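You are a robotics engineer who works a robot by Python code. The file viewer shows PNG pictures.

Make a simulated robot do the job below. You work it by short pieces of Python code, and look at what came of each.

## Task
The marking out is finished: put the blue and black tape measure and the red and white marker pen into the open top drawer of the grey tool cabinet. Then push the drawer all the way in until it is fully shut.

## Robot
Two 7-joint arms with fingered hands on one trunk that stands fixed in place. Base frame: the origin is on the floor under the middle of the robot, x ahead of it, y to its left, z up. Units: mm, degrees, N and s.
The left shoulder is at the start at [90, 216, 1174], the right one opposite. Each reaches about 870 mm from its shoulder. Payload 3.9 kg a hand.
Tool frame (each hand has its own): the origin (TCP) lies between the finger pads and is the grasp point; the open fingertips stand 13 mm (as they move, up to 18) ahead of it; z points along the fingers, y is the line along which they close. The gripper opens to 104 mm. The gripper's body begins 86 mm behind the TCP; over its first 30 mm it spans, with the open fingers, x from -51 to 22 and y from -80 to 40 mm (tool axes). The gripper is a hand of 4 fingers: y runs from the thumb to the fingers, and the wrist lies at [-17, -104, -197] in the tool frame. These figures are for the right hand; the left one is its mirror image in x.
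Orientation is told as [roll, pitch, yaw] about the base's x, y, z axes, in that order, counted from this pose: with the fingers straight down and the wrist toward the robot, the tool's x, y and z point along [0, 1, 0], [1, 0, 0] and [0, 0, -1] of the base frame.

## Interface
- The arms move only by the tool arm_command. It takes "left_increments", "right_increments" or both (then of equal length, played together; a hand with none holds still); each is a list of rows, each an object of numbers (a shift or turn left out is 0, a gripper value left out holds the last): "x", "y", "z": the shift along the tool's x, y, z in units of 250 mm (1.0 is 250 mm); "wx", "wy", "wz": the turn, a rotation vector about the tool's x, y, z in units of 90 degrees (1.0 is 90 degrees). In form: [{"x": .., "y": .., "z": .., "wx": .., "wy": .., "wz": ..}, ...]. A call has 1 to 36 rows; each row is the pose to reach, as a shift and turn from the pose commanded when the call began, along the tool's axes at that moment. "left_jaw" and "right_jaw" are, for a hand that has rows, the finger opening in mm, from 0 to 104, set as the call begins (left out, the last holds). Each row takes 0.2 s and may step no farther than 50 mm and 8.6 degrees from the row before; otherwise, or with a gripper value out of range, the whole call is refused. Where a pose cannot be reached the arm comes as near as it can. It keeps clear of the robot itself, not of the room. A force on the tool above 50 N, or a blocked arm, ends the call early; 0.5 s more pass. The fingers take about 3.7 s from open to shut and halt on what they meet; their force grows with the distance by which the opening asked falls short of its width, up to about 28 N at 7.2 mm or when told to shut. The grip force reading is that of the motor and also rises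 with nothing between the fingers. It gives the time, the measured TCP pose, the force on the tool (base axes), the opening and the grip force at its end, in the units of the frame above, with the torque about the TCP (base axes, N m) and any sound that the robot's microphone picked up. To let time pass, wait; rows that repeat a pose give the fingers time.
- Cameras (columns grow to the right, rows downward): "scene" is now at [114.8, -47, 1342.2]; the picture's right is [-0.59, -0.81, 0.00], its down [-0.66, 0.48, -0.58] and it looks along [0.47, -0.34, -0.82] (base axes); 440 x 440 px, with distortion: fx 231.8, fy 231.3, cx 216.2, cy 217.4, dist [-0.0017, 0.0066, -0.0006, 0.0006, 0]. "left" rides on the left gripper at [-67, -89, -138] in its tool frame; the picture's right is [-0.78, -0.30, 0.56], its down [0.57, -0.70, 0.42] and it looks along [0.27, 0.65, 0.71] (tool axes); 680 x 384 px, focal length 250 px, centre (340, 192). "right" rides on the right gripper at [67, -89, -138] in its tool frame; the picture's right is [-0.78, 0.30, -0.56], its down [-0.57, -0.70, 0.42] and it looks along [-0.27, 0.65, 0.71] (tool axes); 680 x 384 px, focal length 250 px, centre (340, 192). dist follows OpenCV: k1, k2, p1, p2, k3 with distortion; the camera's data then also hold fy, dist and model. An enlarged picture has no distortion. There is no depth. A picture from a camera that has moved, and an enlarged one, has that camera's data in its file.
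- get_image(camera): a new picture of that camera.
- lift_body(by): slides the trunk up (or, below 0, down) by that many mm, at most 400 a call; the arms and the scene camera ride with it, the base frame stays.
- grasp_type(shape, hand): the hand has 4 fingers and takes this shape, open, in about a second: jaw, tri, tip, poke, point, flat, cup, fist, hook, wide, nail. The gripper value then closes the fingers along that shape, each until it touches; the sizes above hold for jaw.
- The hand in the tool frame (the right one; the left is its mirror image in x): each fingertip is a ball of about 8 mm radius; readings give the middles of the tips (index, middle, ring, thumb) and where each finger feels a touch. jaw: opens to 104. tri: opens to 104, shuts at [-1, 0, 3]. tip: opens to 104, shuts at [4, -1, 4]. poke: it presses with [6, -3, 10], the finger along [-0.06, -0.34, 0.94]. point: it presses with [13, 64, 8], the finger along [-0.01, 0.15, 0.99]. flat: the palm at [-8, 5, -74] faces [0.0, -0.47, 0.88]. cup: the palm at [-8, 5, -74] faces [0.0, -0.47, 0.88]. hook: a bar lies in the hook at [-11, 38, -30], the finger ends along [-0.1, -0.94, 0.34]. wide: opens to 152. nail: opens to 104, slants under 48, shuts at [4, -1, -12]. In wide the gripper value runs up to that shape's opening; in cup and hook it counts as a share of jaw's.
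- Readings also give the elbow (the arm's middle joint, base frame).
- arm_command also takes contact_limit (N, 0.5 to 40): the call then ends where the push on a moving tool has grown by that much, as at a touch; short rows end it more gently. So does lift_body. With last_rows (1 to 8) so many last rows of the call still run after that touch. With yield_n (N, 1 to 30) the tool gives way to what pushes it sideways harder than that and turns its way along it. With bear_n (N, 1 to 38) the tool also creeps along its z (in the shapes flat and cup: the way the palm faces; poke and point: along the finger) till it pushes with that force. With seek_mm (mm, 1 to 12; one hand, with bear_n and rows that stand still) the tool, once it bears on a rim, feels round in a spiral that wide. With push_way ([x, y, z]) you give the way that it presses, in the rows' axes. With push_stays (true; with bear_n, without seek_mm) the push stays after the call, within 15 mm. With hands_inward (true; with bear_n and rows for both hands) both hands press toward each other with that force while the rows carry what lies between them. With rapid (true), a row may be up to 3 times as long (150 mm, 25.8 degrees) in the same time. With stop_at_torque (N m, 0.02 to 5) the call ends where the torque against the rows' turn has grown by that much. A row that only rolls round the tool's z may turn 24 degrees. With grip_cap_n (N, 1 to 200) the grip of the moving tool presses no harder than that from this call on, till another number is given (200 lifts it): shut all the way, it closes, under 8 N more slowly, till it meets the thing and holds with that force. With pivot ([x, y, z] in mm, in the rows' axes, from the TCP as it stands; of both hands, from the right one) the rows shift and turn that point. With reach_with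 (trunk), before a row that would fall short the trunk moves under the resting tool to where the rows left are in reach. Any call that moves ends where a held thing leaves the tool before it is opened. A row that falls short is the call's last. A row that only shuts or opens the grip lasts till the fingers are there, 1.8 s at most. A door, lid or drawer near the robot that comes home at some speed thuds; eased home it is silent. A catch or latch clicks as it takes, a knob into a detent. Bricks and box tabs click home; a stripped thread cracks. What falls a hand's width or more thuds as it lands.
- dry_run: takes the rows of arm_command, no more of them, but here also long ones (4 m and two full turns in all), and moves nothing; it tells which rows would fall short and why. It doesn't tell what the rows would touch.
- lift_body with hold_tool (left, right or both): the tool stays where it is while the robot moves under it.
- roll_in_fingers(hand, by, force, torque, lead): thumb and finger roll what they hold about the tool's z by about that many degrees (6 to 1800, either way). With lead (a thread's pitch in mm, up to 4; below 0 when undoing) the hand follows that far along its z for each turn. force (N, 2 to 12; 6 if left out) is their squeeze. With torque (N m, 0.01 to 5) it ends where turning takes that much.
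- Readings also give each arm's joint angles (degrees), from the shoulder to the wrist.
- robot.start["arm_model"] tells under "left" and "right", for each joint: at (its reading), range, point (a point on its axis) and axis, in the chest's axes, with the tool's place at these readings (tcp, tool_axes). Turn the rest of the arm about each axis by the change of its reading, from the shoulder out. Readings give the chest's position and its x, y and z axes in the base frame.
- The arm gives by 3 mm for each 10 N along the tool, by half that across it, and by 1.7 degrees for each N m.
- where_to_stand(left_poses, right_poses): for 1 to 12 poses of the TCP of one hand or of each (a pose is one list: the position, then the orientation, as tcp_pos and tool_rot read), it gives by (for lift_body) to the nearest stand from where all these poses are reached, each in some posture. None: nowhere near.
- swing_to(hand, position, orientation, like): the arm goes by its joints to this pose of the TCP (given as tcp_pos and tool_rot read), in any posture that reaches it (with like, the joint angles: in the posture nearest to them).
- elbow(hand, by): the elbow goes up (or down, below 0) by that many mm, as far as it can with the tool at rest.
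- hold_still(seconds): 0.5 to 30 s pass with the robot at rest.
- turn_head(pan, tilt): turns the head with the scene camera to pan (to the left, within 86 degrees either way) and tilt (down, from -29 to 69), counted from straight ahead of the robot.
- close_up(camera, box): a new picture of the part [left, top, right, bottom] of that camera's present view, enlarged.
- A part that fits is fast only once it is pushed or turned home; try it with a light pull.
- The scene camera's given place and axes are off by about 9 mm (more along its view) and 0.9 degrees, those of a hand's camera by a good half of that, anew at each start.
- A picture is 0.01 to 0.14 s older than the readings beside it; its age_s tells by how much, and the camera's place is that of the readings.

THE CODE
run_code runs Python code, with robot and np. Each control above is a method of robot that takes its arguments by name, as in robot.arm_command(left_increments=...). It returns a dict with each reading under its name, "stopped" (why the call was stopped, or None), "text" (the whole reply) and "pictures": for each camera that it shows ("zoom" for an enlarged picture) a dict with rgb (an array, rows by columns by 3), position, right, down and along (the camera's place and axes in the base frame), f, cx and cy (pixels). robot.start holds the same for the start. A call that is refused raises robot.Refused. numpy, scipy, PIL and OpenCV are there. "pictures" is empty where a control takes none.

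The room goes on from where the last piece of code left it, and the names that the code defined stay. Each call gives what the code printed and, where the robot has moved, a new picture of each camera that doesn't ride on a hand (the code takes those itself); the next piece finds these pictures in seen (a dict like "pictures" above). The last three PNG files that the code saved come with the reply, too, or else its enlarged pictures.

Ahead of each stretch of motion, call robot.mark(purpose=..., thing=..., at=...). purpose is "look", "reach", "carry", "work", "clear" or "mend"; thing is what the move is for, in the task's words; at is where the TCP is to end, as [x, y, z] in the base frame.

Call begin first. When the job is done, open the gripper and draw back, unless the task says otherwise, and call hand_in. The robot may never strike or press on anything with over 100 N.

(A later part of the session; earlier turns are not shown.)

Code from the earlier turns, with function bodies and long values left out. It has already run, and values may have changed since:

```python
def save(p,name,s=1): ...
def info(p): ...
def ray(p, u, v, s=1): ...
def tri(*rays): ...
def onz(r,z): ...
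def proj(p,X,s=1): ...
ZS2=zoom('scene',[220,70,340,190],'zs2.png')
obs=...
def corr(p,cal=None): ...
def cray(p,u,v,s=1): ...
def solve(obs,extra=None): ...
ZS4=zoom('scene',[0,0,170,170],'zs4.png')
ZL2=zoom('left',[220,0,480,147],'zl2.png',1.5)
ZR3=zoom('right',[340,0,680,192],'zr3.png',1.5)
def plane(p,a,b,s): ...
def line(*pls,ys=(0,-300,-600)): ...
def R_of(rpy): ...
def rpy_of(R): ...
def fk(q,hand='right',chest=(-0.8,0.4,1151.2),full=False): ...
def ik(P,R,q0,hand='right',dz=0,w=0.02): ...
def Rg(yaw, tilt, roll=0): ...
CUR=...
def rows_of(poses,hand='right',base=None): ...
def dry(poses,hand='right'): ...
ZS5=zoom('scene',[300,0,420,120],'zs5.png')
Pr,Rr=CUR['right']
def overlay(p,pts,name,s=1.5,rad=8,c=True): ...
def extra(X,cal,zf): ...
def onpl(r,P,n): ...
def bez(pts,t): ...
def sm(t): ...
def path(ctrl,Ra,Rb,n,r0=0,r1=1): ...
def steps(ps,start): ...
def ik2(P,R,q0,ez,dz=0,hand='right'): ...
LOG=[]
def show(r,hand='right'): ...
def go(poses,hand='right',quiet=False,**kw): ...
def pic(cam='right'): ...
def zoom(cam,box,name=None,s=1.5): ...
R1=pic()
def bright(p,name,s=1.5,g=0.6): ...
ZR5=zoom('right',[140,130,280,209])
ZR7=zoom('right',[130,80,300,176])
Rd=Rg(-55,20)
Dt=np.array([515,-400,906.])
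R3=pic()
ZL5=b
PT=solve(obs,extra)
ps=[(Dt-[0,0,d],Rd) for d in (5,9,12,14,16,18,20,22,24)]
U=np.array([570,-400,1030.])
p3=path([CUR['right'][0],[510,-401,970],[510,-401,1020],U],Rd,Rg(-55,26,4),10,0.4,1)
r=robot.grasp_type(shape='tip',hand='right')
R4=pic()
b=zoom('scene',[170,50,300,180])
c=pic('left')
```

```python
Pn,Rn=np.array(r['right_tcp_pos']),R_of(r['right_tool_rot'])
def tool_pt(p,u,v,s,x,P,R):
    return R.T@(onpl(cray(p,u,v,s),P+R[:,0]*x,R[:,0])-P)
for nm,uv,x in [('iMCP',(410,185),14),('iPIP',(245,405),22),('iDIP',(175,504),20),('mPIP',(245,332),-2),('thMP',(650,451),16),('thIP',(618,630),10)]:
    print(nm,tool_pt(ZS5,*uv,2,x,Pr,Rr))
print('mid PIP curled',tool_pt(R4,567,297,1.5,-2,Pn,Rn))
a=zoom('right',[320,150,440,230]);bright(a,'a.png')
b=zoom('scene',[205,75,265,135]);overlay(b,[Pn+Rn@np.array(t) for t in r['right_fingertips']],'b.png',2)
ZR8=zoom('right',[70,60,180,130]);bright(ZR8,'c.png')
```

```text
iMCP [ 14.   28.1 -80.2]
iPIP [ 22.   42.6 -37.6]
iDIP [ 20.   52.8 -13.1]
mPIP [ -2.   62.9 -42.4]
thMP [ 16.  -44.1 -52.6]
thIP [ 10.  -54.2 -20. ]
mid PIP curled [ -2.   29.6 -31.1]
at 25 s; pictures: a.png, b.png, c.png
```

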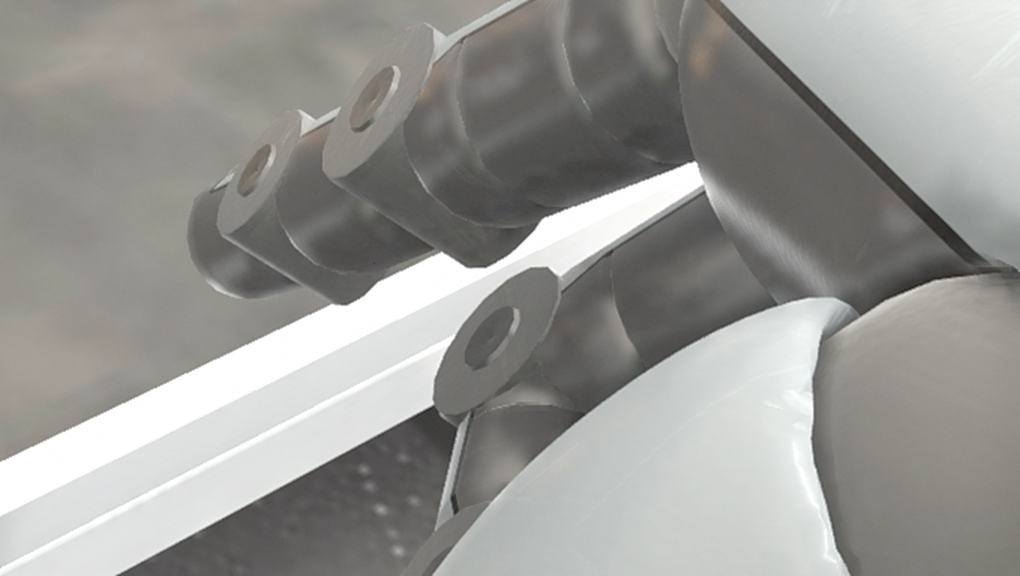

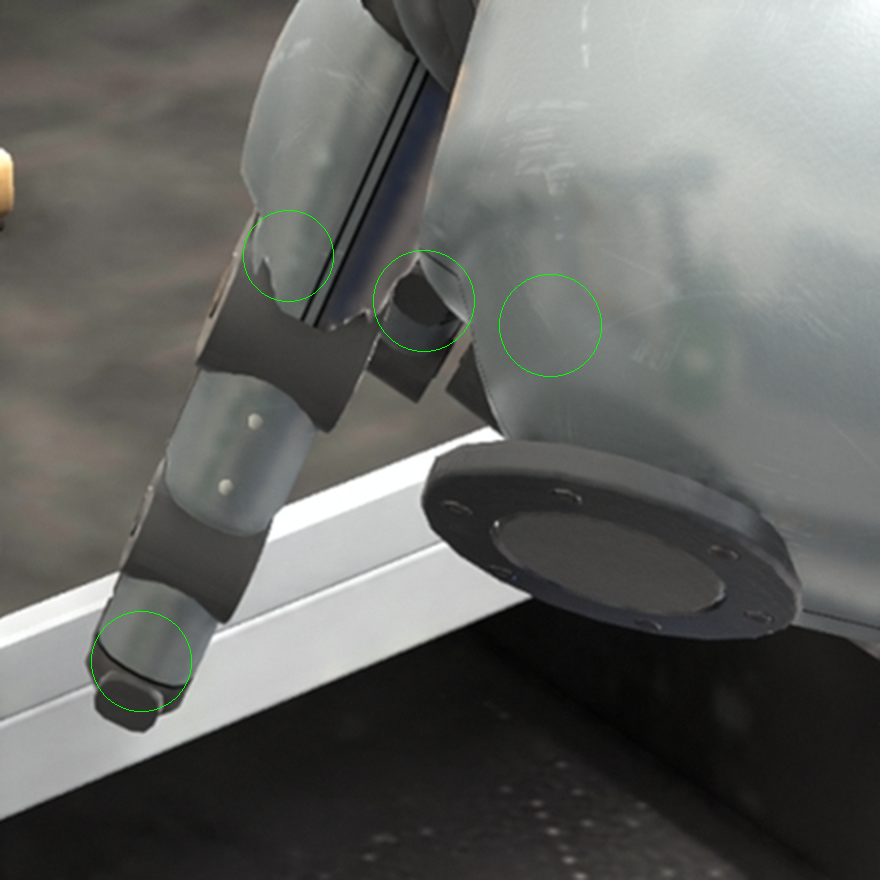

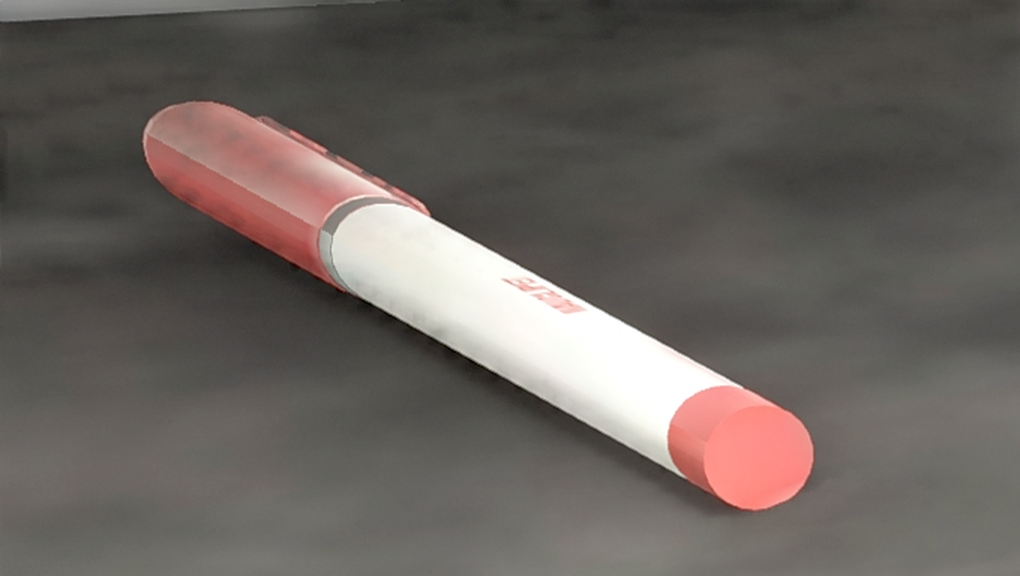

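```python
obs['mend'].append((ZR8,759,457,1.5));obs['mlabel'].append((ZR8,543,296,1.5));obs['mcap'].append((ZR8,178,138,1.5));obs['stamp'].append((R4,411,115,1.5))
PT=solve(obs,extra)
for n in ('mend','mlabel','mcap','stamp'): print(n,PT[n],tri(*[cray(*o) for o in obs[n]])[1])
print('dia',105/1.5/ZR8['f']*((PT['mend']-ZR8['position'])@ZR8['along']))
pls=[plane(ZS4,(80,305),(878,139),2),plane(R1,(0,310),(670,49),1.5),plane(ZL2,(210,516),(781,0),1.5),plane(ZR3,(90,0),(530,487),1.5),plane(ZR5,(0,163),(411,0),1.5)]
print(line(*pls,ys=(-200,-280,-400)))
print(line(pls[1],pls[2],ys=(-280,)),line(pls[1],pls[3],ys=(-280,)),line(pls[1],pls[0],ys=(-280,)))
mA=PT['mend'];mdir=PT['mcap']-mA;mdir[2]=0;mdir/=np.linalg.norm(mdir);print(np.degrees(np.arctan2(mdir[1],mdir[0])))
SPH={'cam':([70,-97,-146.5],17),'iMCP':([12,28,-80],14),'iPIP':([11,33,-36],11),'itip':([9,28,4],8),'thumb':([0,-30,3],8),'mDIP':([-11,4.5,-25.6],9),'mPIP':([-11,30,-31],11),'rPIP':([-34,20,-33],11),'rDIP':([-31,-5.5,-34],9),'rMCP':([-37,25,-82],15),'flange':([-17,-71,-153],42),'wrist':([-17,-104,-197],50)}
def clear(P,R):
    out={'shelf':(1e9,''),'mat':(1e9,''),'stamp':(1e9,'')}
    for n,(c,rad) in SPH.items():
        X=P+R@np.array(c,float)
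        d=np.hypot(max(834-X[0],0),max(1124-X[2],X[2]-1148,0))-rad;out['shelf']=min(out['shelf'],(round(float(d),1),n))
        if X[0]>615: out['mat']=min(out['mat'],(round(float(X[2]-959-rad),1),n))
        d=np.linalg.norm([X[0]-805,X[1]+478.5,max(X[2]-1020,0)])-16-rad;out['stamp']=min(out['stamp'],(round(float(d),1),n))
    return out
for yaw,tilt,roll in [(-66,40,0),(-62,40,0),(-62,43,0),(-66,44,0),(-58,40,0),(-62,42,3)]:
    R=Rg(yaw,tilt,roll);G=mA+mdir*18+[0,0,2]-R@[4,-.5,3.5]
    it,th=G+R@[7.7,16,4],G+R@[.3,-17,3];cl=it-th
    print(yaw,tilt,roll,G,'wrist',G+R@[-17,-104,-197],clear(G,R),'mis',np.degrees(np.arcsin(cl@mdir/np.linalg.norm(cl))).round(),'dz',cl[2].round(1),'ring',(G+R@[-34,20,-33])[2].round(1),dry([(G+[-45,-8,30],R),(G,R),(G+[6,0,0],R),(G+[12,0,0],R)])['text'][:120])
```

```text
S [-7.21, -1.56, 19.66, 1.12, 0.92, 0.42]
L [-1.5, -0.06, -2.62, 0.31, 0.23, 0.05]
R [0.99, -2.12, 1.27, 0.24, 0.55, 0.24]
cost 30.67693243451237 floor 852.6484742804448
mend [ 876.7 -347.1  968.6] [0.3 0.2 0.3 0.2 0.3]
mlabel [ 919.2 -329.9  977.5] [0.4 0.5 0.3 0.4 0.3 0.4]
mcap [ 998.6 -291.6  971.4] [0.3 0.2 0.6 0.8 0.8]
stamp [ 805.3 -479.1 1034.9] [0.9 1.1 2. ]
dia 16.93006560358134
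[[ 830.7 -200.  1129. ]
 [ 831.1 -280.  1128.1]
 [ 831.6 -400.  1126.7]]
[[ 833.6 -280.  1126. ]] [[ 828.6 -280.  1130.7]] [[ 833.9 -280.  1125.7]]
24.477791199200045
-66 40 0 [ 888.5 -342.3  970.7] wrist [ 718.6 -304.1 1110.7] {'shelf': (5.0, 'cam'), 'mat': (1.4, 'thumb'), 'stamp': (51.8, 'rMCP')} mis 10.0 dz 4.0 ring 974.1 right hand would fall short: row 4 (row 4: the arm is stretched; short by 5.0 mm and 0.0 degrees; no clear posture reach
-62 40 0 [ 888.7 -342.6  970.7] wrist [ 716.5 -316.3 1110.7] {'shelf': (9.7, 'cam'), 'mat': (1.4, 'thumb'), 'stamp': (48.5, 'rMCP')} mis 14.0 dz 4.0 ring 974.1 right hand would fall short: row 4 (row 4: the arm is stretched; short by 4.0 mm and 0.0 degrees; the last pose is in re
-62 43 0 [ 888.7 -342.6  970.4] wrist [ 710.2 -319.7 1102.9] {'shelf': (16.9, 'cam'), 'mat': (1.2, 'thumb'), 'stamp': (47.1, 'rMCP')} mis 14.0 dz 4.3 ring 971.4 every row is in reach
right fingertips at the last pose, as now bent (base frame): [[935.0, -387.0, 977.0], [863.0, -358
-66 44 0 [ 888.5 -342.3  970.3] wrist [ 710.  -307.9 1100.2] {'shelf': (14.9, 'cam'), 'mat': (0.5, 'rPIP'), 'stamp': (50.3, 'rMCP')} mis 10.0 dz 4.4 ring 970.5 every row is in reach
right fingertips at the last pose, as now bent (base frame): [[932.0, -390.0, 977.0], [861.0, -356
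-58 40 0 [ 888.9 -342.9  970.7] wrist [ 715.3 -328.7 1110.7] {'shelf': (13.9, 'cam'), 'mat': (1.4, 'thumb'), 'stamp': (45.9, 'rMCP')} mis 18.0 dz 4.0 ring 974.1 right hand would fall short: row 4 (row 4: the arm is stretched; short by 5.0 mm and 0.0 degrees; the last pose is in re
-62 42 3 [ 888.7 -342.6  970.5] wrist [ 709.1 -312.5 1099.9] {'shelf': (18.4, 'cam'), 'mat': (-0.3, 'thumb'), 'stamp': (48.9, 'rMCP')} mis 14.0 dz 5.9 ring 973.4 every row is in reach
right fingertips at the last pose, as now bent (base frame): [[935.0, -387.0, 980.0], [863.0, -357
at 30 s; pictures: scene
```

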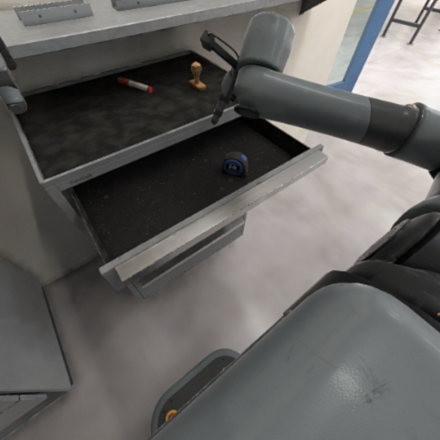

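```python
Rm=Rg(-63,42.5,1);Gm=mA+mdir*18+[0,0,2]-Rm@[4,-.5,3.5];Gm_pre=Gm+[-32,-8,20]
p4=path([CUR['right'][0],[660,-360,1032],Gm_pre+[-50,-5,25],Gm_pre],CUR['right'][1],Rm,13,0,.85)
for P,R in p4+[(Gm,Rm)]: print(P,clear(P,R))
t=dry(p4+[(Gm,Rm)])['text'];print(steps(p4,CUR['right']),t);assert t.startswith('every')
robot.mark(purpose='reach',thing='red and white marker pen',at=Gm.tolist())
r=go(p4,right_jaw=40)
Pn,Rn=np.array(r['right_tcp_pos']),R_of(r['right_tool_rot']);tp=[Pn+Rn@np.array(t) for t in r['right_fingertips']];print(tp)
R5=pic();overlay(R5,tp+[mA,PT['mcap']],'a.png')
ZR9=zoom('right',[220,130,420,280]);bright(ZR9,'b.png')
c=zoom('left',[400,0,580,100]);bright(c,'c.png')
```

```text
[ 574.6 -398.  1030.1] {'shelf': (242.1, 'iPIP'), 'mat': (1000000000.0, ''), 'stamp': (192.2, 'itip')}
[ 587.5 -392.9 1030.2] {'shelf': (230.3, 'iPIP'), 'mat': (1000000000.0, ''), 'stamp': (181.7, 'itip')}
[ 607.6 -386.1 1029.9] {'shelf': (212.0, 'iPIP'), 'mat': (65.5, 'itip'), 'stamp': (165.6, 'itip')}
[ 633.4 -379.  1028.9] {'shelf': (188.9, 'iPIP'), 'mat': (57.5, 'thumb'), 'stamp': (145.5, 'itip')}
[ 663.6 -372.3 1027. ] {'shelf': (162.6, 'iPIP'), 'mat': (55.9, 'thumb'), 'stamp': (123.7, 'itip')}
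[ 696.3 -366.6 1024.1] {'shelf': (135.3, 'iPIP'), 'mat': (53.3, 'thumb'), 'stamp': (102.9, 'itip')}
[ 729.8 -361.9 1020.2] {'shelf': (109.7, 'iPIP'), 'mat': (49.7, 'thumb'), 'stamp': (86.6, 'itip')}
[ 762.6 -358.3 1015.3] {'shelf': (89.1, 'iMCP'), 'mat': (45.1, 'thumb'), 'stamp': (70.6, 'mPIP')}
[ 792.9 -355.6 1009.8] {'shelf': (67.2, 'iMCP'), 'mat': (39.8, 'thumb'), 'stamp': (60.0, 'mPIP')}
[ 819.  -353.5 1003.7] {'shelf': (53.5, 'iMCP'), 'mat': (33.9, 'thumb'), 'stamp': (53.0, 'rMCP')}
[ 839.2 -352.   997.6] {'shelf': (49.1, 'iMCP'), 'mat': (27.9, 'thumb'), 'stamp': (43.2, 'rMCP')}
[ 852.1 -350.9  992.6] {'shelf': (50.6, 'iMCP'), 'mat': (22.9, 'thumb'), 'stamp': (39.6, 'rMCP')}
[ 856.6 -350.5  990.5] {'shelf': (47.8, 'cam'), 'mat': (20.7, 'thumb'), 'stamp': (38.9, 'rMCP')}
[ 888.6 -342.5  970.5] {'shelf': (15.8, 'cam'), 'mat': (0.7, 'thumb'), 'stamp': (48.6, 'rMCP')}
(np.float64(34.13836293517208), 2.4713061709742186) every row is in reach
right fingertips at the last pose, as now bent (base frame): [[923.0, -388.0, 978.0], [851.0, -357.0, 998.0], [831.0, -362.0, 991.0], [860.0, -289.0, 969.0]]
time_s: 34.9
right_tcp_pos: [854.8, -349.7, 990.6]
right_tool_rot: [42.6, -0.9, -63.0]
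right_force: [0.2, 0.1, 0.1]
right_torque: [-0.01, -0.01, 0.02]
right_finger_gap: 40.3
right_gripper_force: 0.2
right_shape: tip
right_fingertips: [[9.3, 26.8, 3.6], [-10.5, -3.1, -45.8], [-30.1, -7.4, -53.9], [-0.3, -29.4, 3.8]]
right_joint angles: [58.7, 41.0, -40.5, 55.8, 23.5, -53.8, 107.0]
right_elbow: [332.0, -351.4, 1072.2]
right joints allow a turn about the tool's z of: [30.0, -90.0]
trunk travel left (down, up): [-603.0, 337.0]
chest position: [0.2, -0.4, 1149.8]
chest axes: [[1.0, 0.0, -0.0002], [0.0, 1.0, 0.0001], [0.0002, -0.0001, 1.0]]
head pan, tilt: [-35.9, 54.7]
aim [ 856.6 -350.5  990.5] [ 42.5  -1.  -63. ]
[array([ 875.2, -369.3,  994.7]), array([ 818.7, -364.1, 1017.2]), array([ 799.1, -369.5, 1009.8]), array([ 843.6, -322.5,  987.1])]
at 35 s; pictures: scene, a.png, b.png, c.png
```

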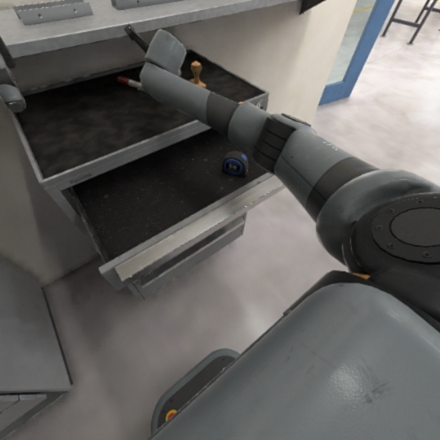

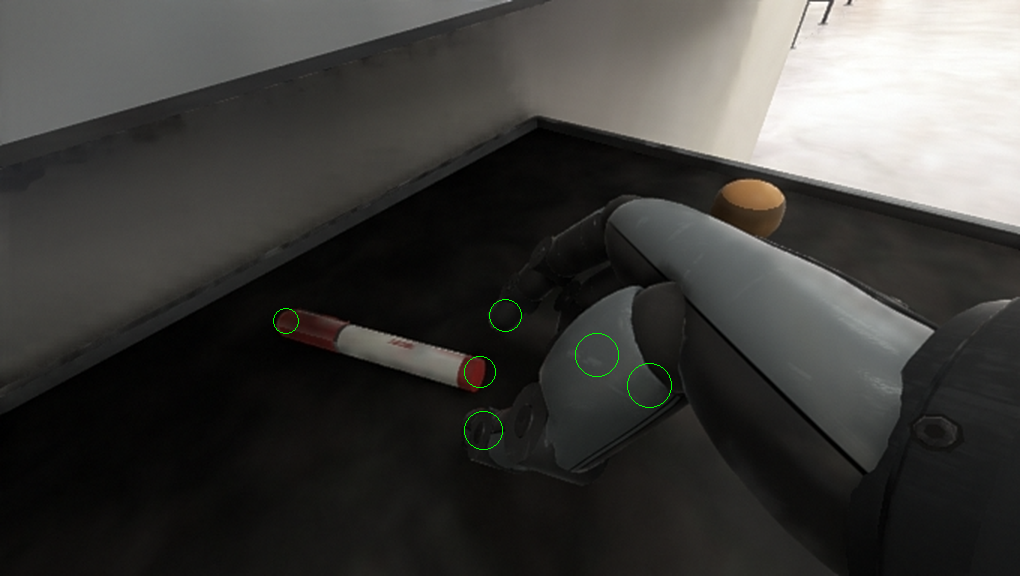

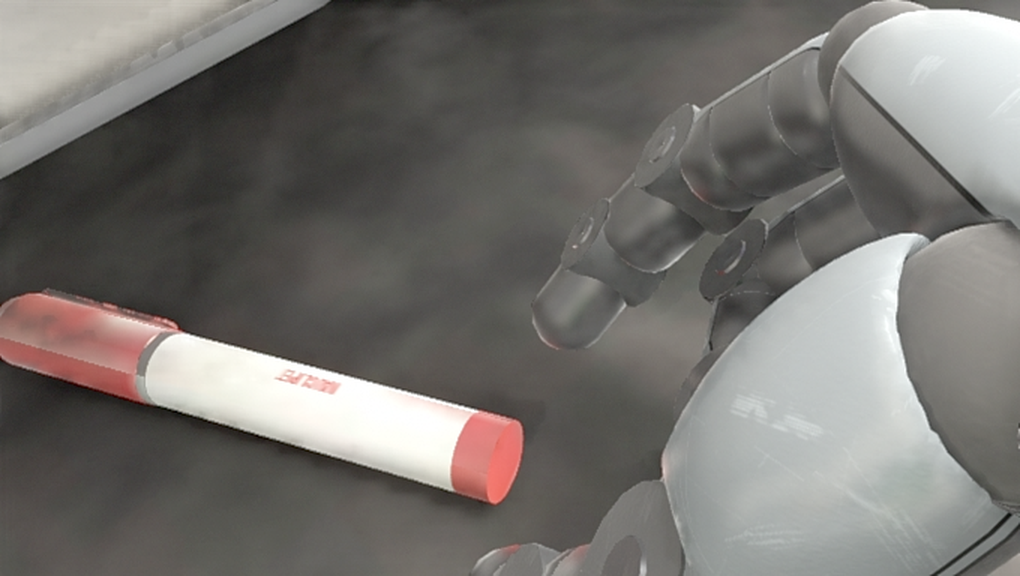

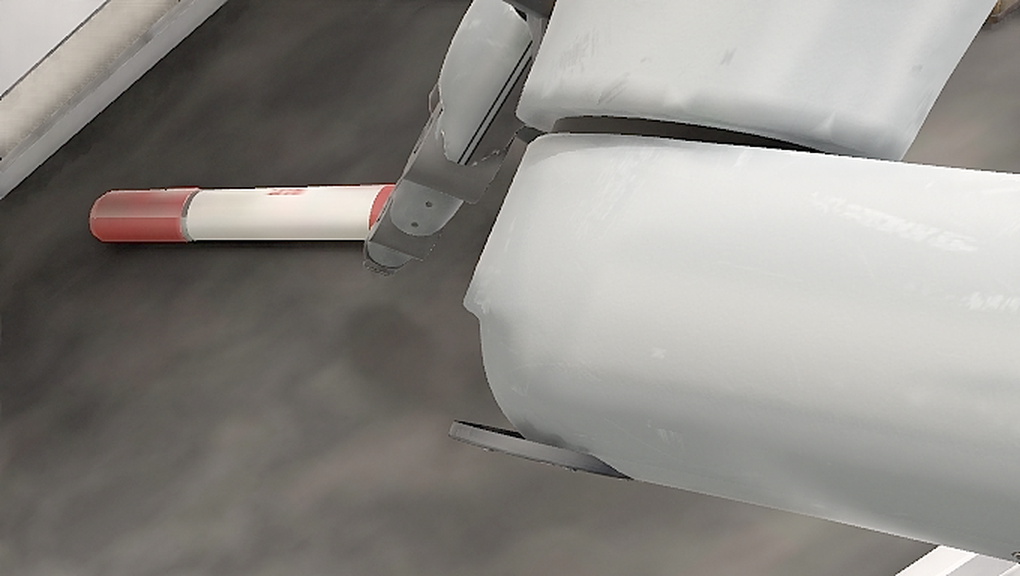

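```python
e=line(plane(R5,(0,146),(512,0),1.5),pls[1],ys=(-200,-280,-400));print(e)
print(tri(cray(ZR9,505,461,1.5),cray(ZR8,759,457,1.5),cray(ZR7,921,454,1.5)))
Rm2=Rg(-63,42.5,-0.5);Gm=np.array([889.5,-343,970.0])
print(clear(Gm,Rm2),Gm+Rm2@[-17,-104,-197])
assert e[1,0]>829
p5=path([CUR['right'][0],Gm+[-8,-2,9],Gm],Rm,Rm2,8)
t=dry(p5)['text'];print(t);assert t.startswith('every')
r=go(p5,right_jaw=33,contact_limit=3)
Pn,Rn=np.array(r['right_tcp_pos']),R_of(r['right_tool_rot']);tp=[Pn+Rn@np.array(t) for t in r['right_fingertips']];print(tp)
R6=pic();overlay(R6,tp+[mA,PT['mcap']],'a.png')
a=zoom('right',[220,150,420,300]);bright(a,'b.png')
c=zoom('scene',[90,5,200,115]);bright(c,'c.png',2)
```

```text
[[ 835.6 -200.  1125.2]
 [ 834.  -280.  1125.6]
 [ 831.5 -400.  1126.1]]
(array([ 876.3, -346.4,  968.7]), array([1.2, 0.7, 0.7]))
{'shelf': (13.1, 'cam'), 'mat': (1.1, 'thumb'), 'stamp': (47.6, 'rMCP')} [ 713.1 -317.5 1104.7]
every row is in reach
right fingertips at the last pose, as now bent (base frame): [[909.0, -362.0, 973.0], [852.0, -358.0, 997.0], [833.0, -363.0, 990.0], [877.0, -316.0, 969.0]]
time_s: 37.1
right_tcp_pos: [887.3, -342.8, 972.8]
right_tool_rot: [42.6, 0.4, -62.9]
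right_force: [-0.8, -0.6, 2.9]
right_torque: [0.05, 0.03, 0.03]
right_finger_gap: 34.6
right_gripper_force: 0.0
right_shape: tip
right_fingertips: [[9.0, 23.2, 2.9], [-11.3, -3.2, -45.4], [-30.1, -7.4, -53.9], [0.6, -25.2, 3.1]]
right_touch: [-, -, -, [-6.3, -27.8, 12.5]]
right_joint angles: [68.2, 31.3, -44.0, 32.2, 27.6, -44.1, 102.1]
right_elbow: [361.2, -292.5, 1094.1]
right joints allow a turn about the tool's z of: [10.0, -50.0]
trunk travel left (down, up): [-603.0, 337.0]
chest position: [-1.1, 0.9, 1150.1]
chest axes: [[1.0, -0.0001, 0.0007], [0.0001, 1.0, -0.0002], [-0.0007, 0.0002, 1.0]]
head pan, tilt: [-35.9, 54.7]
aim [ 889.5 -343.   970. ] [ 42.5   0.5 -63. ]
[array([ 905.5, -359.6,  976.6]), array([ 851.2, -357.9,  998.6]), array([ 831.8, -363. ,  992.2]), array([ 878.1, -319.2,  971.1])]
at 37 s; pictures: scene, a.png, b.png, c.png
```

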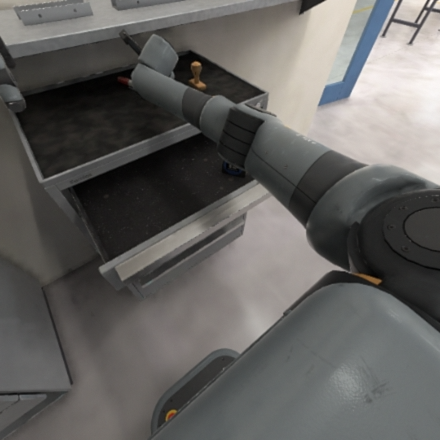

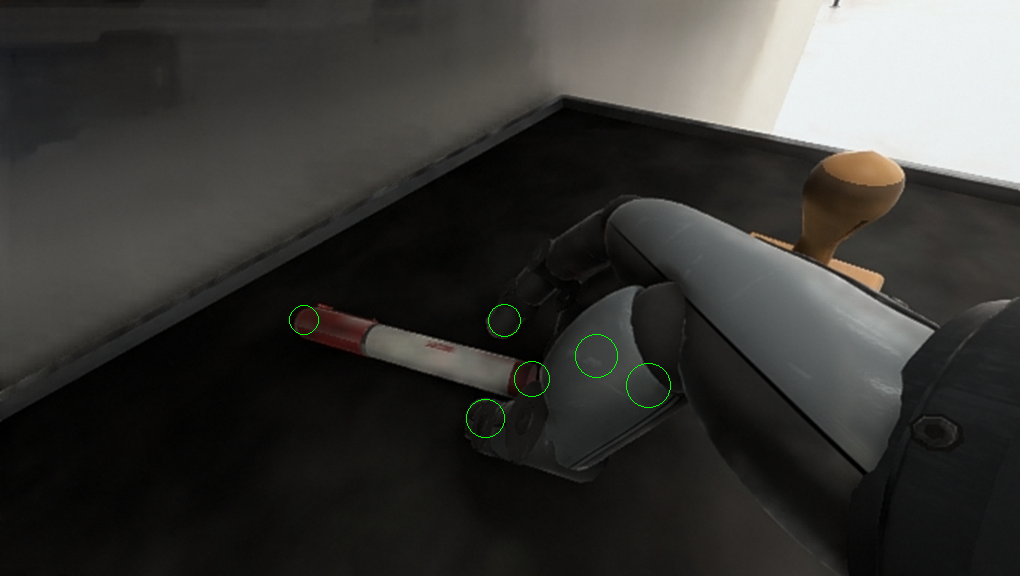

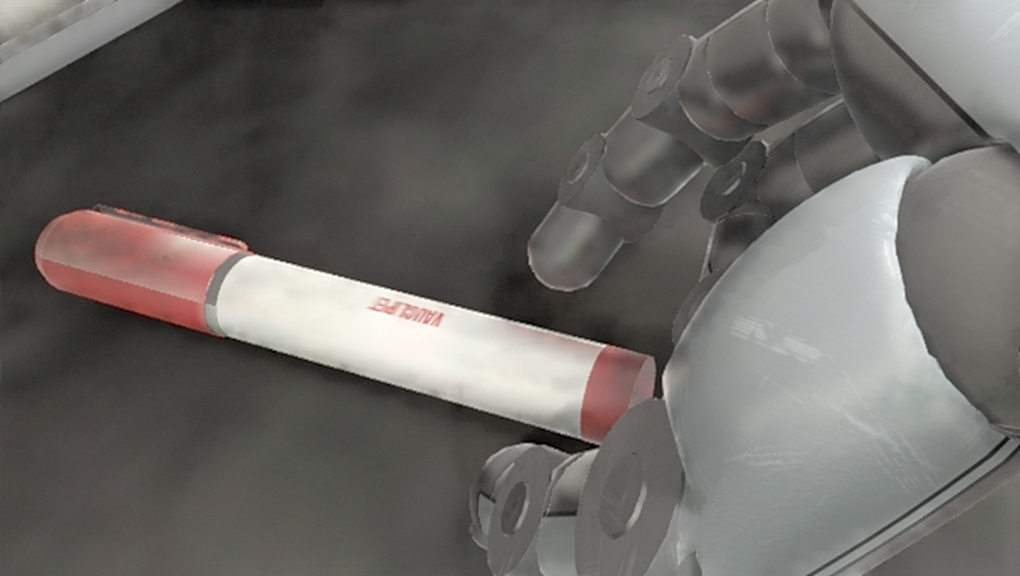

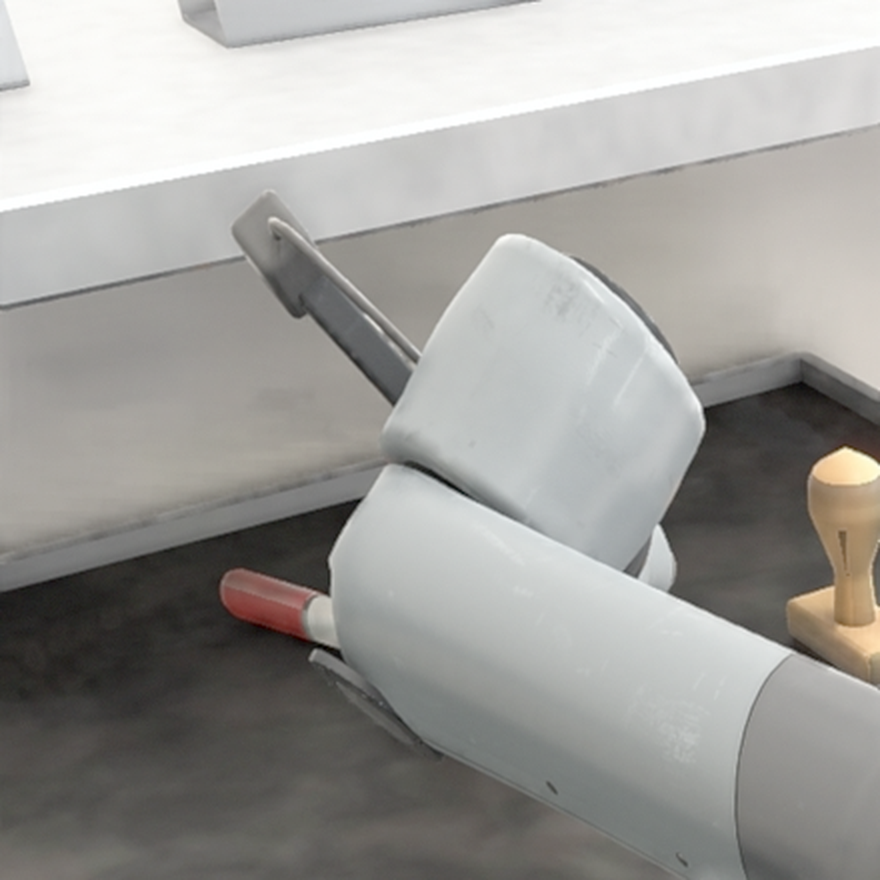

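```python
Rm3=Rg(-63,42.5,-3.5);th=np.array([0,-20,6.])
Gm3=Gm+Rm2@th-Rm3@th+[0,0,0.8]
print(Gm3,clear(Gm3+[-2,0,2],Rm3))
r=go([(Gm3,Rm3)]*7,right_jaw=4,grip_cap_n=10)
Pn,Rn=np.array(r['right_tcp_pos']),R_of(r['right_tool_rot']);tp=[Pn+Rn@np.array(t) for t in r['right_fingertips']];print(tp)
ZRa=zoom('right',[200,150,400,300]);bright(ZRa,'b.png')
c=zoom('left',[400,0,580,100]);bright(c,'c.png')
```

```text
[ 889.6 -343.2  969.7] {'shelf': (11.3, 'cam'), 'mat': (1.9, 'rPIP'), 'stamp': (45.6, 'rMCP')}
time_s: 38.9
right_tcp_pos: [887.4, -342.2, 971.1]
right_tool_rot: [42.7, 3.8, -62.7]
right_force: [0.3, 2.0, 2.7]
right_mean force: [-0.08, 0.84, 2.66]
right_torque: [0.07, 0.0, -0.01]
right_finger_gap: 12.9
right_gripper_force: 9.6
right_shape: tip
right_fingertips: [[7.4, 12.9, 3.0], [-11.2, -3.6, -50.1], [-29.8, -6.9, -58.3], [-0.5, -15.1, 2.8]]
right_touch: [[6.3, 7.0, 4.9], -, -, [-2.2, -10.8, 6.0]]
right_joint angles: [70.6, 29.9, -43.1, 27.7, 32.5, -44.0, 98.2]
right_elbow: [366.3, -284.3, 1104.5]
right joints allow a turn about the tool's z of: [0.0, -50.0]
trunk travel left (down, up): [-603.0, 337.0]
chest position: [-0.6, 1.1, 1150.1]
chest axes: [[1.0, 0.0002, 0.0003], [-0.0002, 1.0, -0.0003], [-0.0003, 0.0003, 1.0]]
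head pan, tilt: [-35.9, 54.7]
aim [ 889.6 -343.2  969.7] [ 42.5   3.5 -63. ]
[array([ 900. , -350.4,  973.1]), array([ 849.1, -360.1, 1000.5]), array([ 830.3, -365.6,  994.1]), array([ 881.8, -328. ,  969.7])]
at 39 s; pictures: scene, b.png, c.png
```

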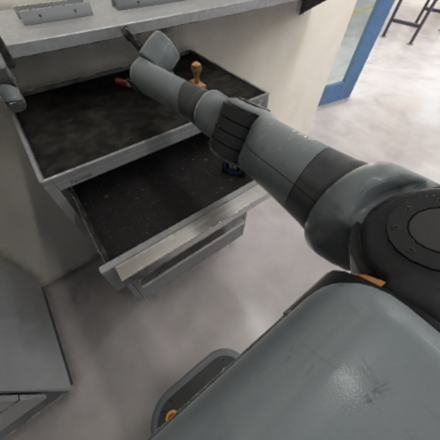

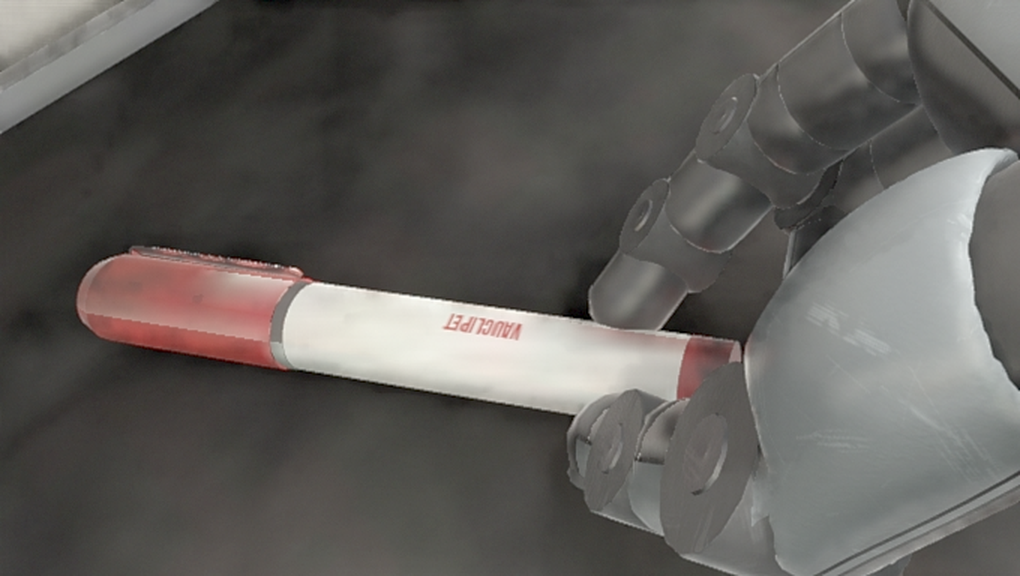

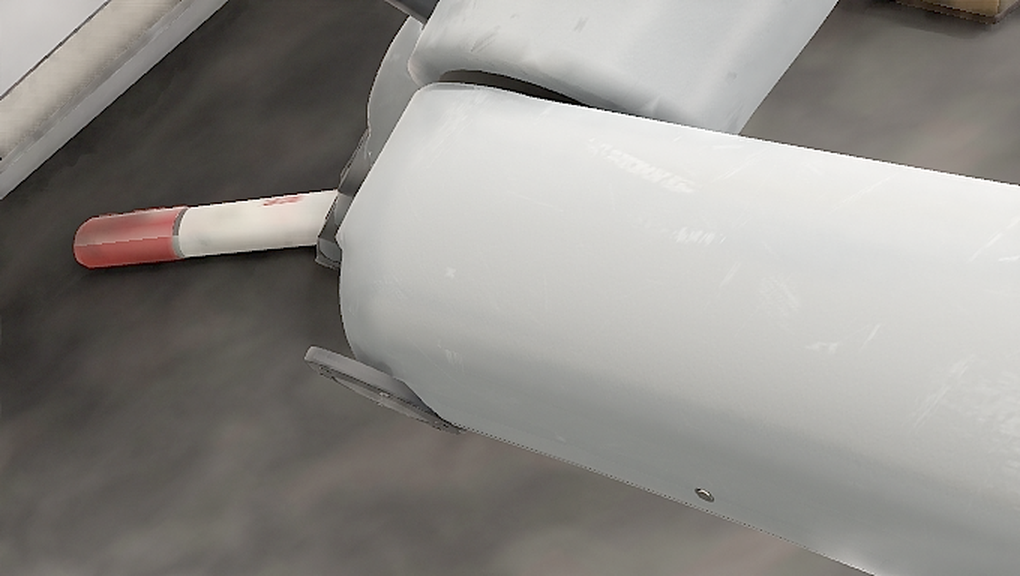

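```python
M1=np.array([770,-335,988.])
p6=path([CUR['right'][0],Gm3+[-10,0,12],M1],Rm3,Rm3,9)
for P,R in p6[:4]: print(P,clear(P,R))
t=dry(p6)['text'];assert t.startswith('every')
robot.mark(purpose='carry',thing='red and white marker pen',at=[490,-280,864])
r=go(p6)
Pn,Rn=np.array(r['right_tcp_pos']),R_of(r['right_tool_rot'])
ZRb=zoom('right',[200,150,400,300]);bright(ZRb,'b.png')
c=zoom('left',[400,0,580,100]);bright(c,'c.png')
```

```text
[ 886.3 -343.1  972.3] {'shelf': (12.6, 'cam'), 'mat': (2.4, 'rPIP'), 'stamp': (45.4, 'rMCP')}
[ 875.8 -342.5  976.1] {'shelf': (23.1, 'cam'), 'mat': (6.3, 'rPIP'), 'stamp': (43.9, 'rMCP')}
[ 859.9 -341.5  979.5] {'shelf': (39.0, 'cam'), 'mat': (9.6, 'rPIP'), 'stamp': (44.6, 'rMCP')}
[ 840.8 -340.2  982.2] {'shelf': (58.0, 'cam'), 'mat': (12.3, 'rPIP'), 'stamp': (49.8, 'rMCP')}
time_s: 41.2
right_tcp_pos: [768.8, -334.8, 987.3]
right_tool_rot: [42.5, 3.7, -62.9]
right_force: [-0.2, -0.9, -0.3]
right_torque: [-0.02, 0.02, -0.01]
right_finger_gap: 12.1
right_gripper_force: 4.6
right_shape: tip
right_fingertips: [[7.4, 12.9, 3.0], [-10.9, -1.6, -55.8], [-30.1, -5.0, -62.6], [0.9, -14.8, 2.8]]
right_touch: [[6.1, 6.9, 6.4], -, -, [1.4, -9.7, 4.9]]
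right_joint angles: [42.6, 51.2, -32.3, 86.3, 24.7, -66.5, 113.1]
right_elbow: [273.1, -413.3, 1040.6]
right joints allow a turn about the tool's z of: [80.0, -130.0]
trunk travel left (down, up): [-603.0, 337.0]
chest position: [-0.0, 1.1, 1150.0]
chest axes: [[1.0, 0.0, -0.0003], [0.0, 1.0, 0.0001], [0.0003, -0.0001, 1.0]]
head pan, tilt: [-35.9, 54.7]
aim [ 770. -335.  988.] [ 42.5   3.5 -63. ]
at 41 s; pictures: scene, b.png, c.png
```

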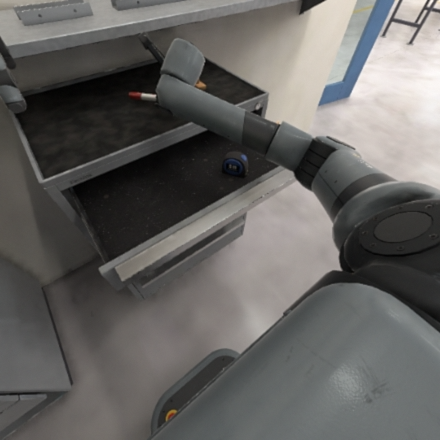

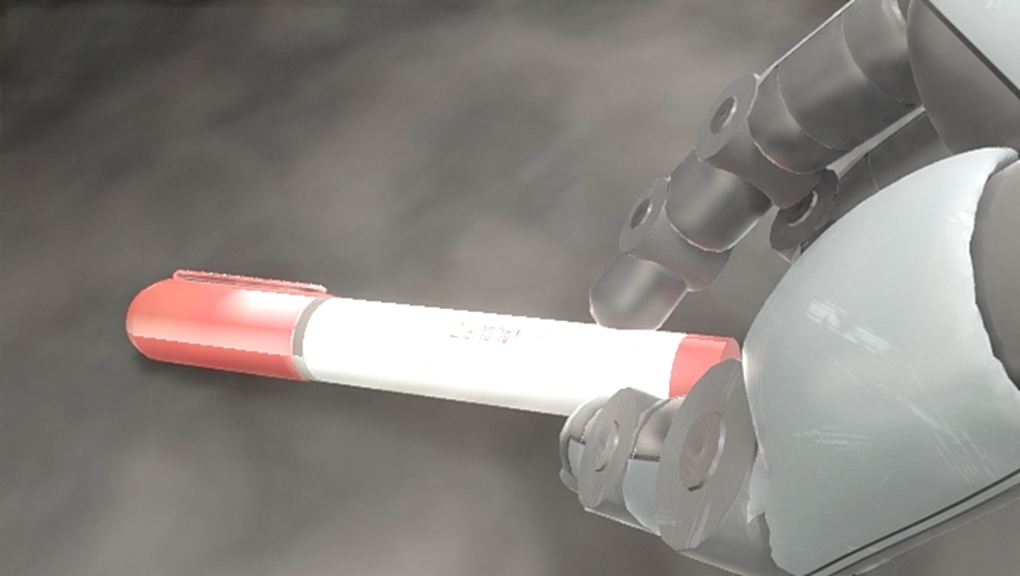

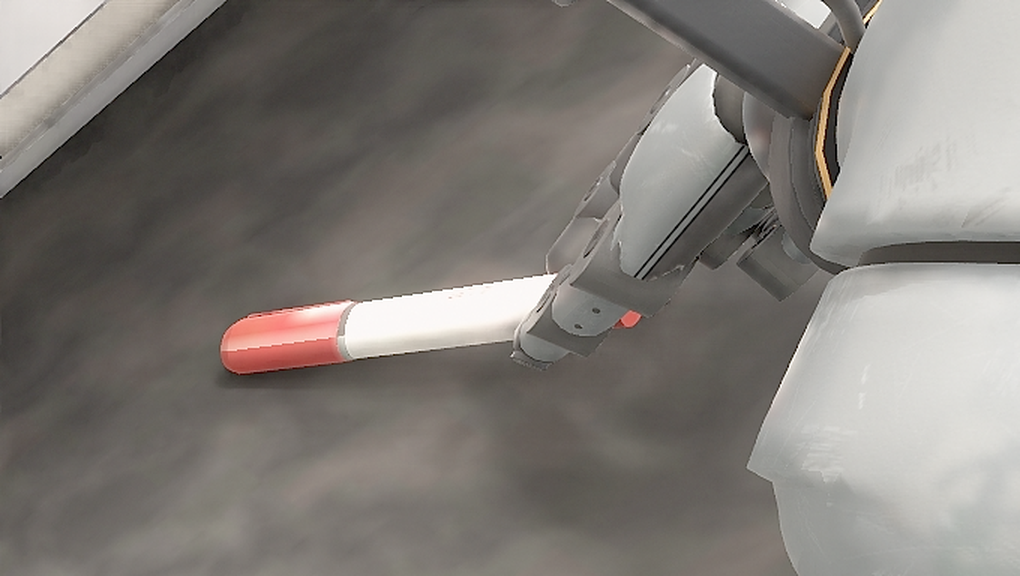

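```python
ZLb=c
cap=tri(cray(ZRb,155,321,1.5),cray(ZLb,234,346,1.5));ring=tri(cray(ZRb,319,340,1.5),cray(ZLb,354,330,1.5));print(cap,ring)
d=cap[0]-ring[0];print(np.degrees(np.arctan2(d[1],d[0])),np.degrees(np.arcsin(d[2]/np.linalg.norm(d))),Pn+Rn@[3.7,-1.4,6.5])
```

```text
(array([ 862.5, -276.7,  981.4]), array([0.1, 0.1])) (array([ 822.6, -297.5,  988. ]), array([1.3, 1.3]))
27.49566967836069 -8.361332233279976 [ 774.4 -330.2  985.1]
at 41 s; pictures: none, as the robot has not moved
```

```python
ZSb=zoom('scene',[115,65,175,125]);bright(ZSb,'a.png',2,.8)
pin=Pn+Rn@[3.7,-1.4,6.5]
for z in (966,969,972,976,980,985):
    a=onz(cray(ZRb,155,321,1.5),z);print(z,a,np.linalg.norm(a-pin).round(1),onz(cray(ZLb,234,346,1.5),z),proj(corr(ZSb),a,2))
rr=LOG[-2];Pa,Ra=np.array(rr['right_tcp_pos']),R_of(rr['right_tool_rot'])
a=onz(cray(ZRa,107,298,1.5),969);print('before',a,np.linalg.norm(a-Pa-Ra@[3.7,-1.4,6.5]))
```

```text
966 [ 878.9 -275.7  966. ] 119.3 [ 881.5 -284.4  966. ] [220.5 453.5]
969 [ 875.7 -275.9  969. ] 116.0 [ 877.8 -282.9  969. ] [223.5 444.9]
972 [ 872.6 -276.1  972. ] 112.8 [ 874.  -281.4  972. ] [226.6 436.3]
976 [ 868.3 -276.4  976. ] 108.6 [ 869.  -279.4  976. ] [230.8 424.5]
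980 [ 864.1 -276.6  980. ] 104.6 [ 864.  -277.4  980. ] [235.  412.6]
985 [ 858.8 -276.9  985. ] 99.7 [ 857.8 -274.9  985. ] [240.4 397.5]
before [ 992.1 -280.   969. ] 114.54127507408488
at 41 s; pictures: a.png
```

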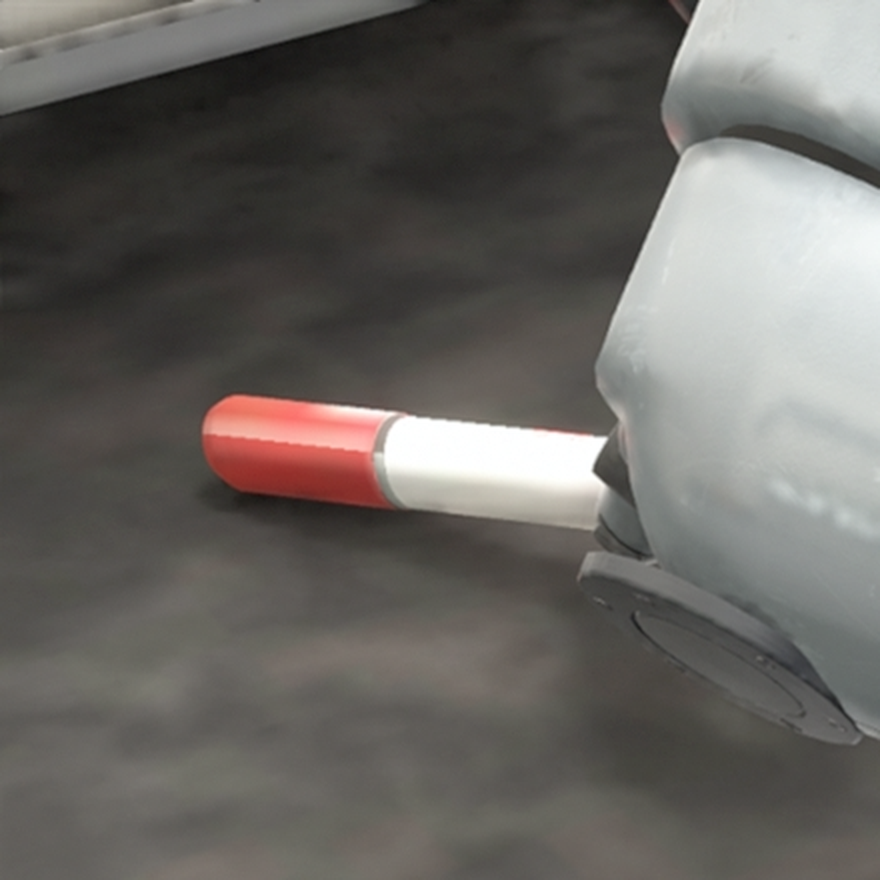

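```python
M2=np.array([735,-342,971.5])
p7=path([CUR['right'][0],[745,-340,982],M2],Rm3,Rm3,6)
print([clear(P,R) for P,R in p7[-1:]])
t=dry(p7)['text'];assert t.startswith('every')
robot.mark(purpose='carry',thing='red and white marker pen',at=M2.tolist())
r=go(p7,quiet=True);print(r['stopped'],r['right_tcp_pos'],r['right_force'],r['right_gripper_force'],r.get('right_touch'))
r=go([(M2,Rm3)],right_jaw=36)
Pn,Rn=np.array(r['right_tcp_pos']),R_of(r['right_tool_rot'])
ZRc=zoom('right',[200,150,400,300]);bright(ZRc,'b.png',g=.9)
ZLc=zoom('left',[410,10,590,110]);bright(ZLc,'c.png',g=.9)
```

```text
[{'shelf': (138.2, 'iMCP'), 'mat': (1.6, 'rPIP'), 'stamp': (92.5, 'iPIP')}]
None [732.8, -341.3, 972.6] [0.1, -0.5, 0.1] 4.7 [[5.6, 7.2, 5.1], None, None, [0.2, -7.9, 4.1]]
time_s: 44.3
right_tcp_pos: [732.9, -341.2, 972.3]
right_tool_rot: [42.5, 3.6, -62.9]
right_force: [-0.2, 0.5, 0.0]
right_mean force: [-0.37, 0.0, 0.06]
right_torque: [0.01, 0.05, 0.0]
right_finger_gap: 36.4
right_gripper_force: 0.0
right_shape: tip
right_fingertips: [[9.5, 24.7, 3.6], [-10.8, -3.5, -46.3], [-29.9, -6.9, -54.4], [0.5, -27.6, 2.5]]
right_joint angles: [34.6, 54.6, -29.2, 95.2, 23.5, -67.2, 115.3]
right_elbow: [236.5, -434.7, 1028.8]
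right joints allow a turn about the tool's z of: [110.0, -150.0]
trunk travel left (down, up): [-603.0, 337.0]
chest position: [-0.2, 1.1, 1150.0]
chest axes: [[1.0, 0.0, -0.0002], [0.0, 1.0, 0.0001], [0.0002, -0.0001, 1.0]]
head pan, tilt: [-35.9, 54.7]
aim [ 735.  -342.   971.5] [ 42.5   3.5 -63. ]
at 44 s; pictures: scene, b.png, c.png
```

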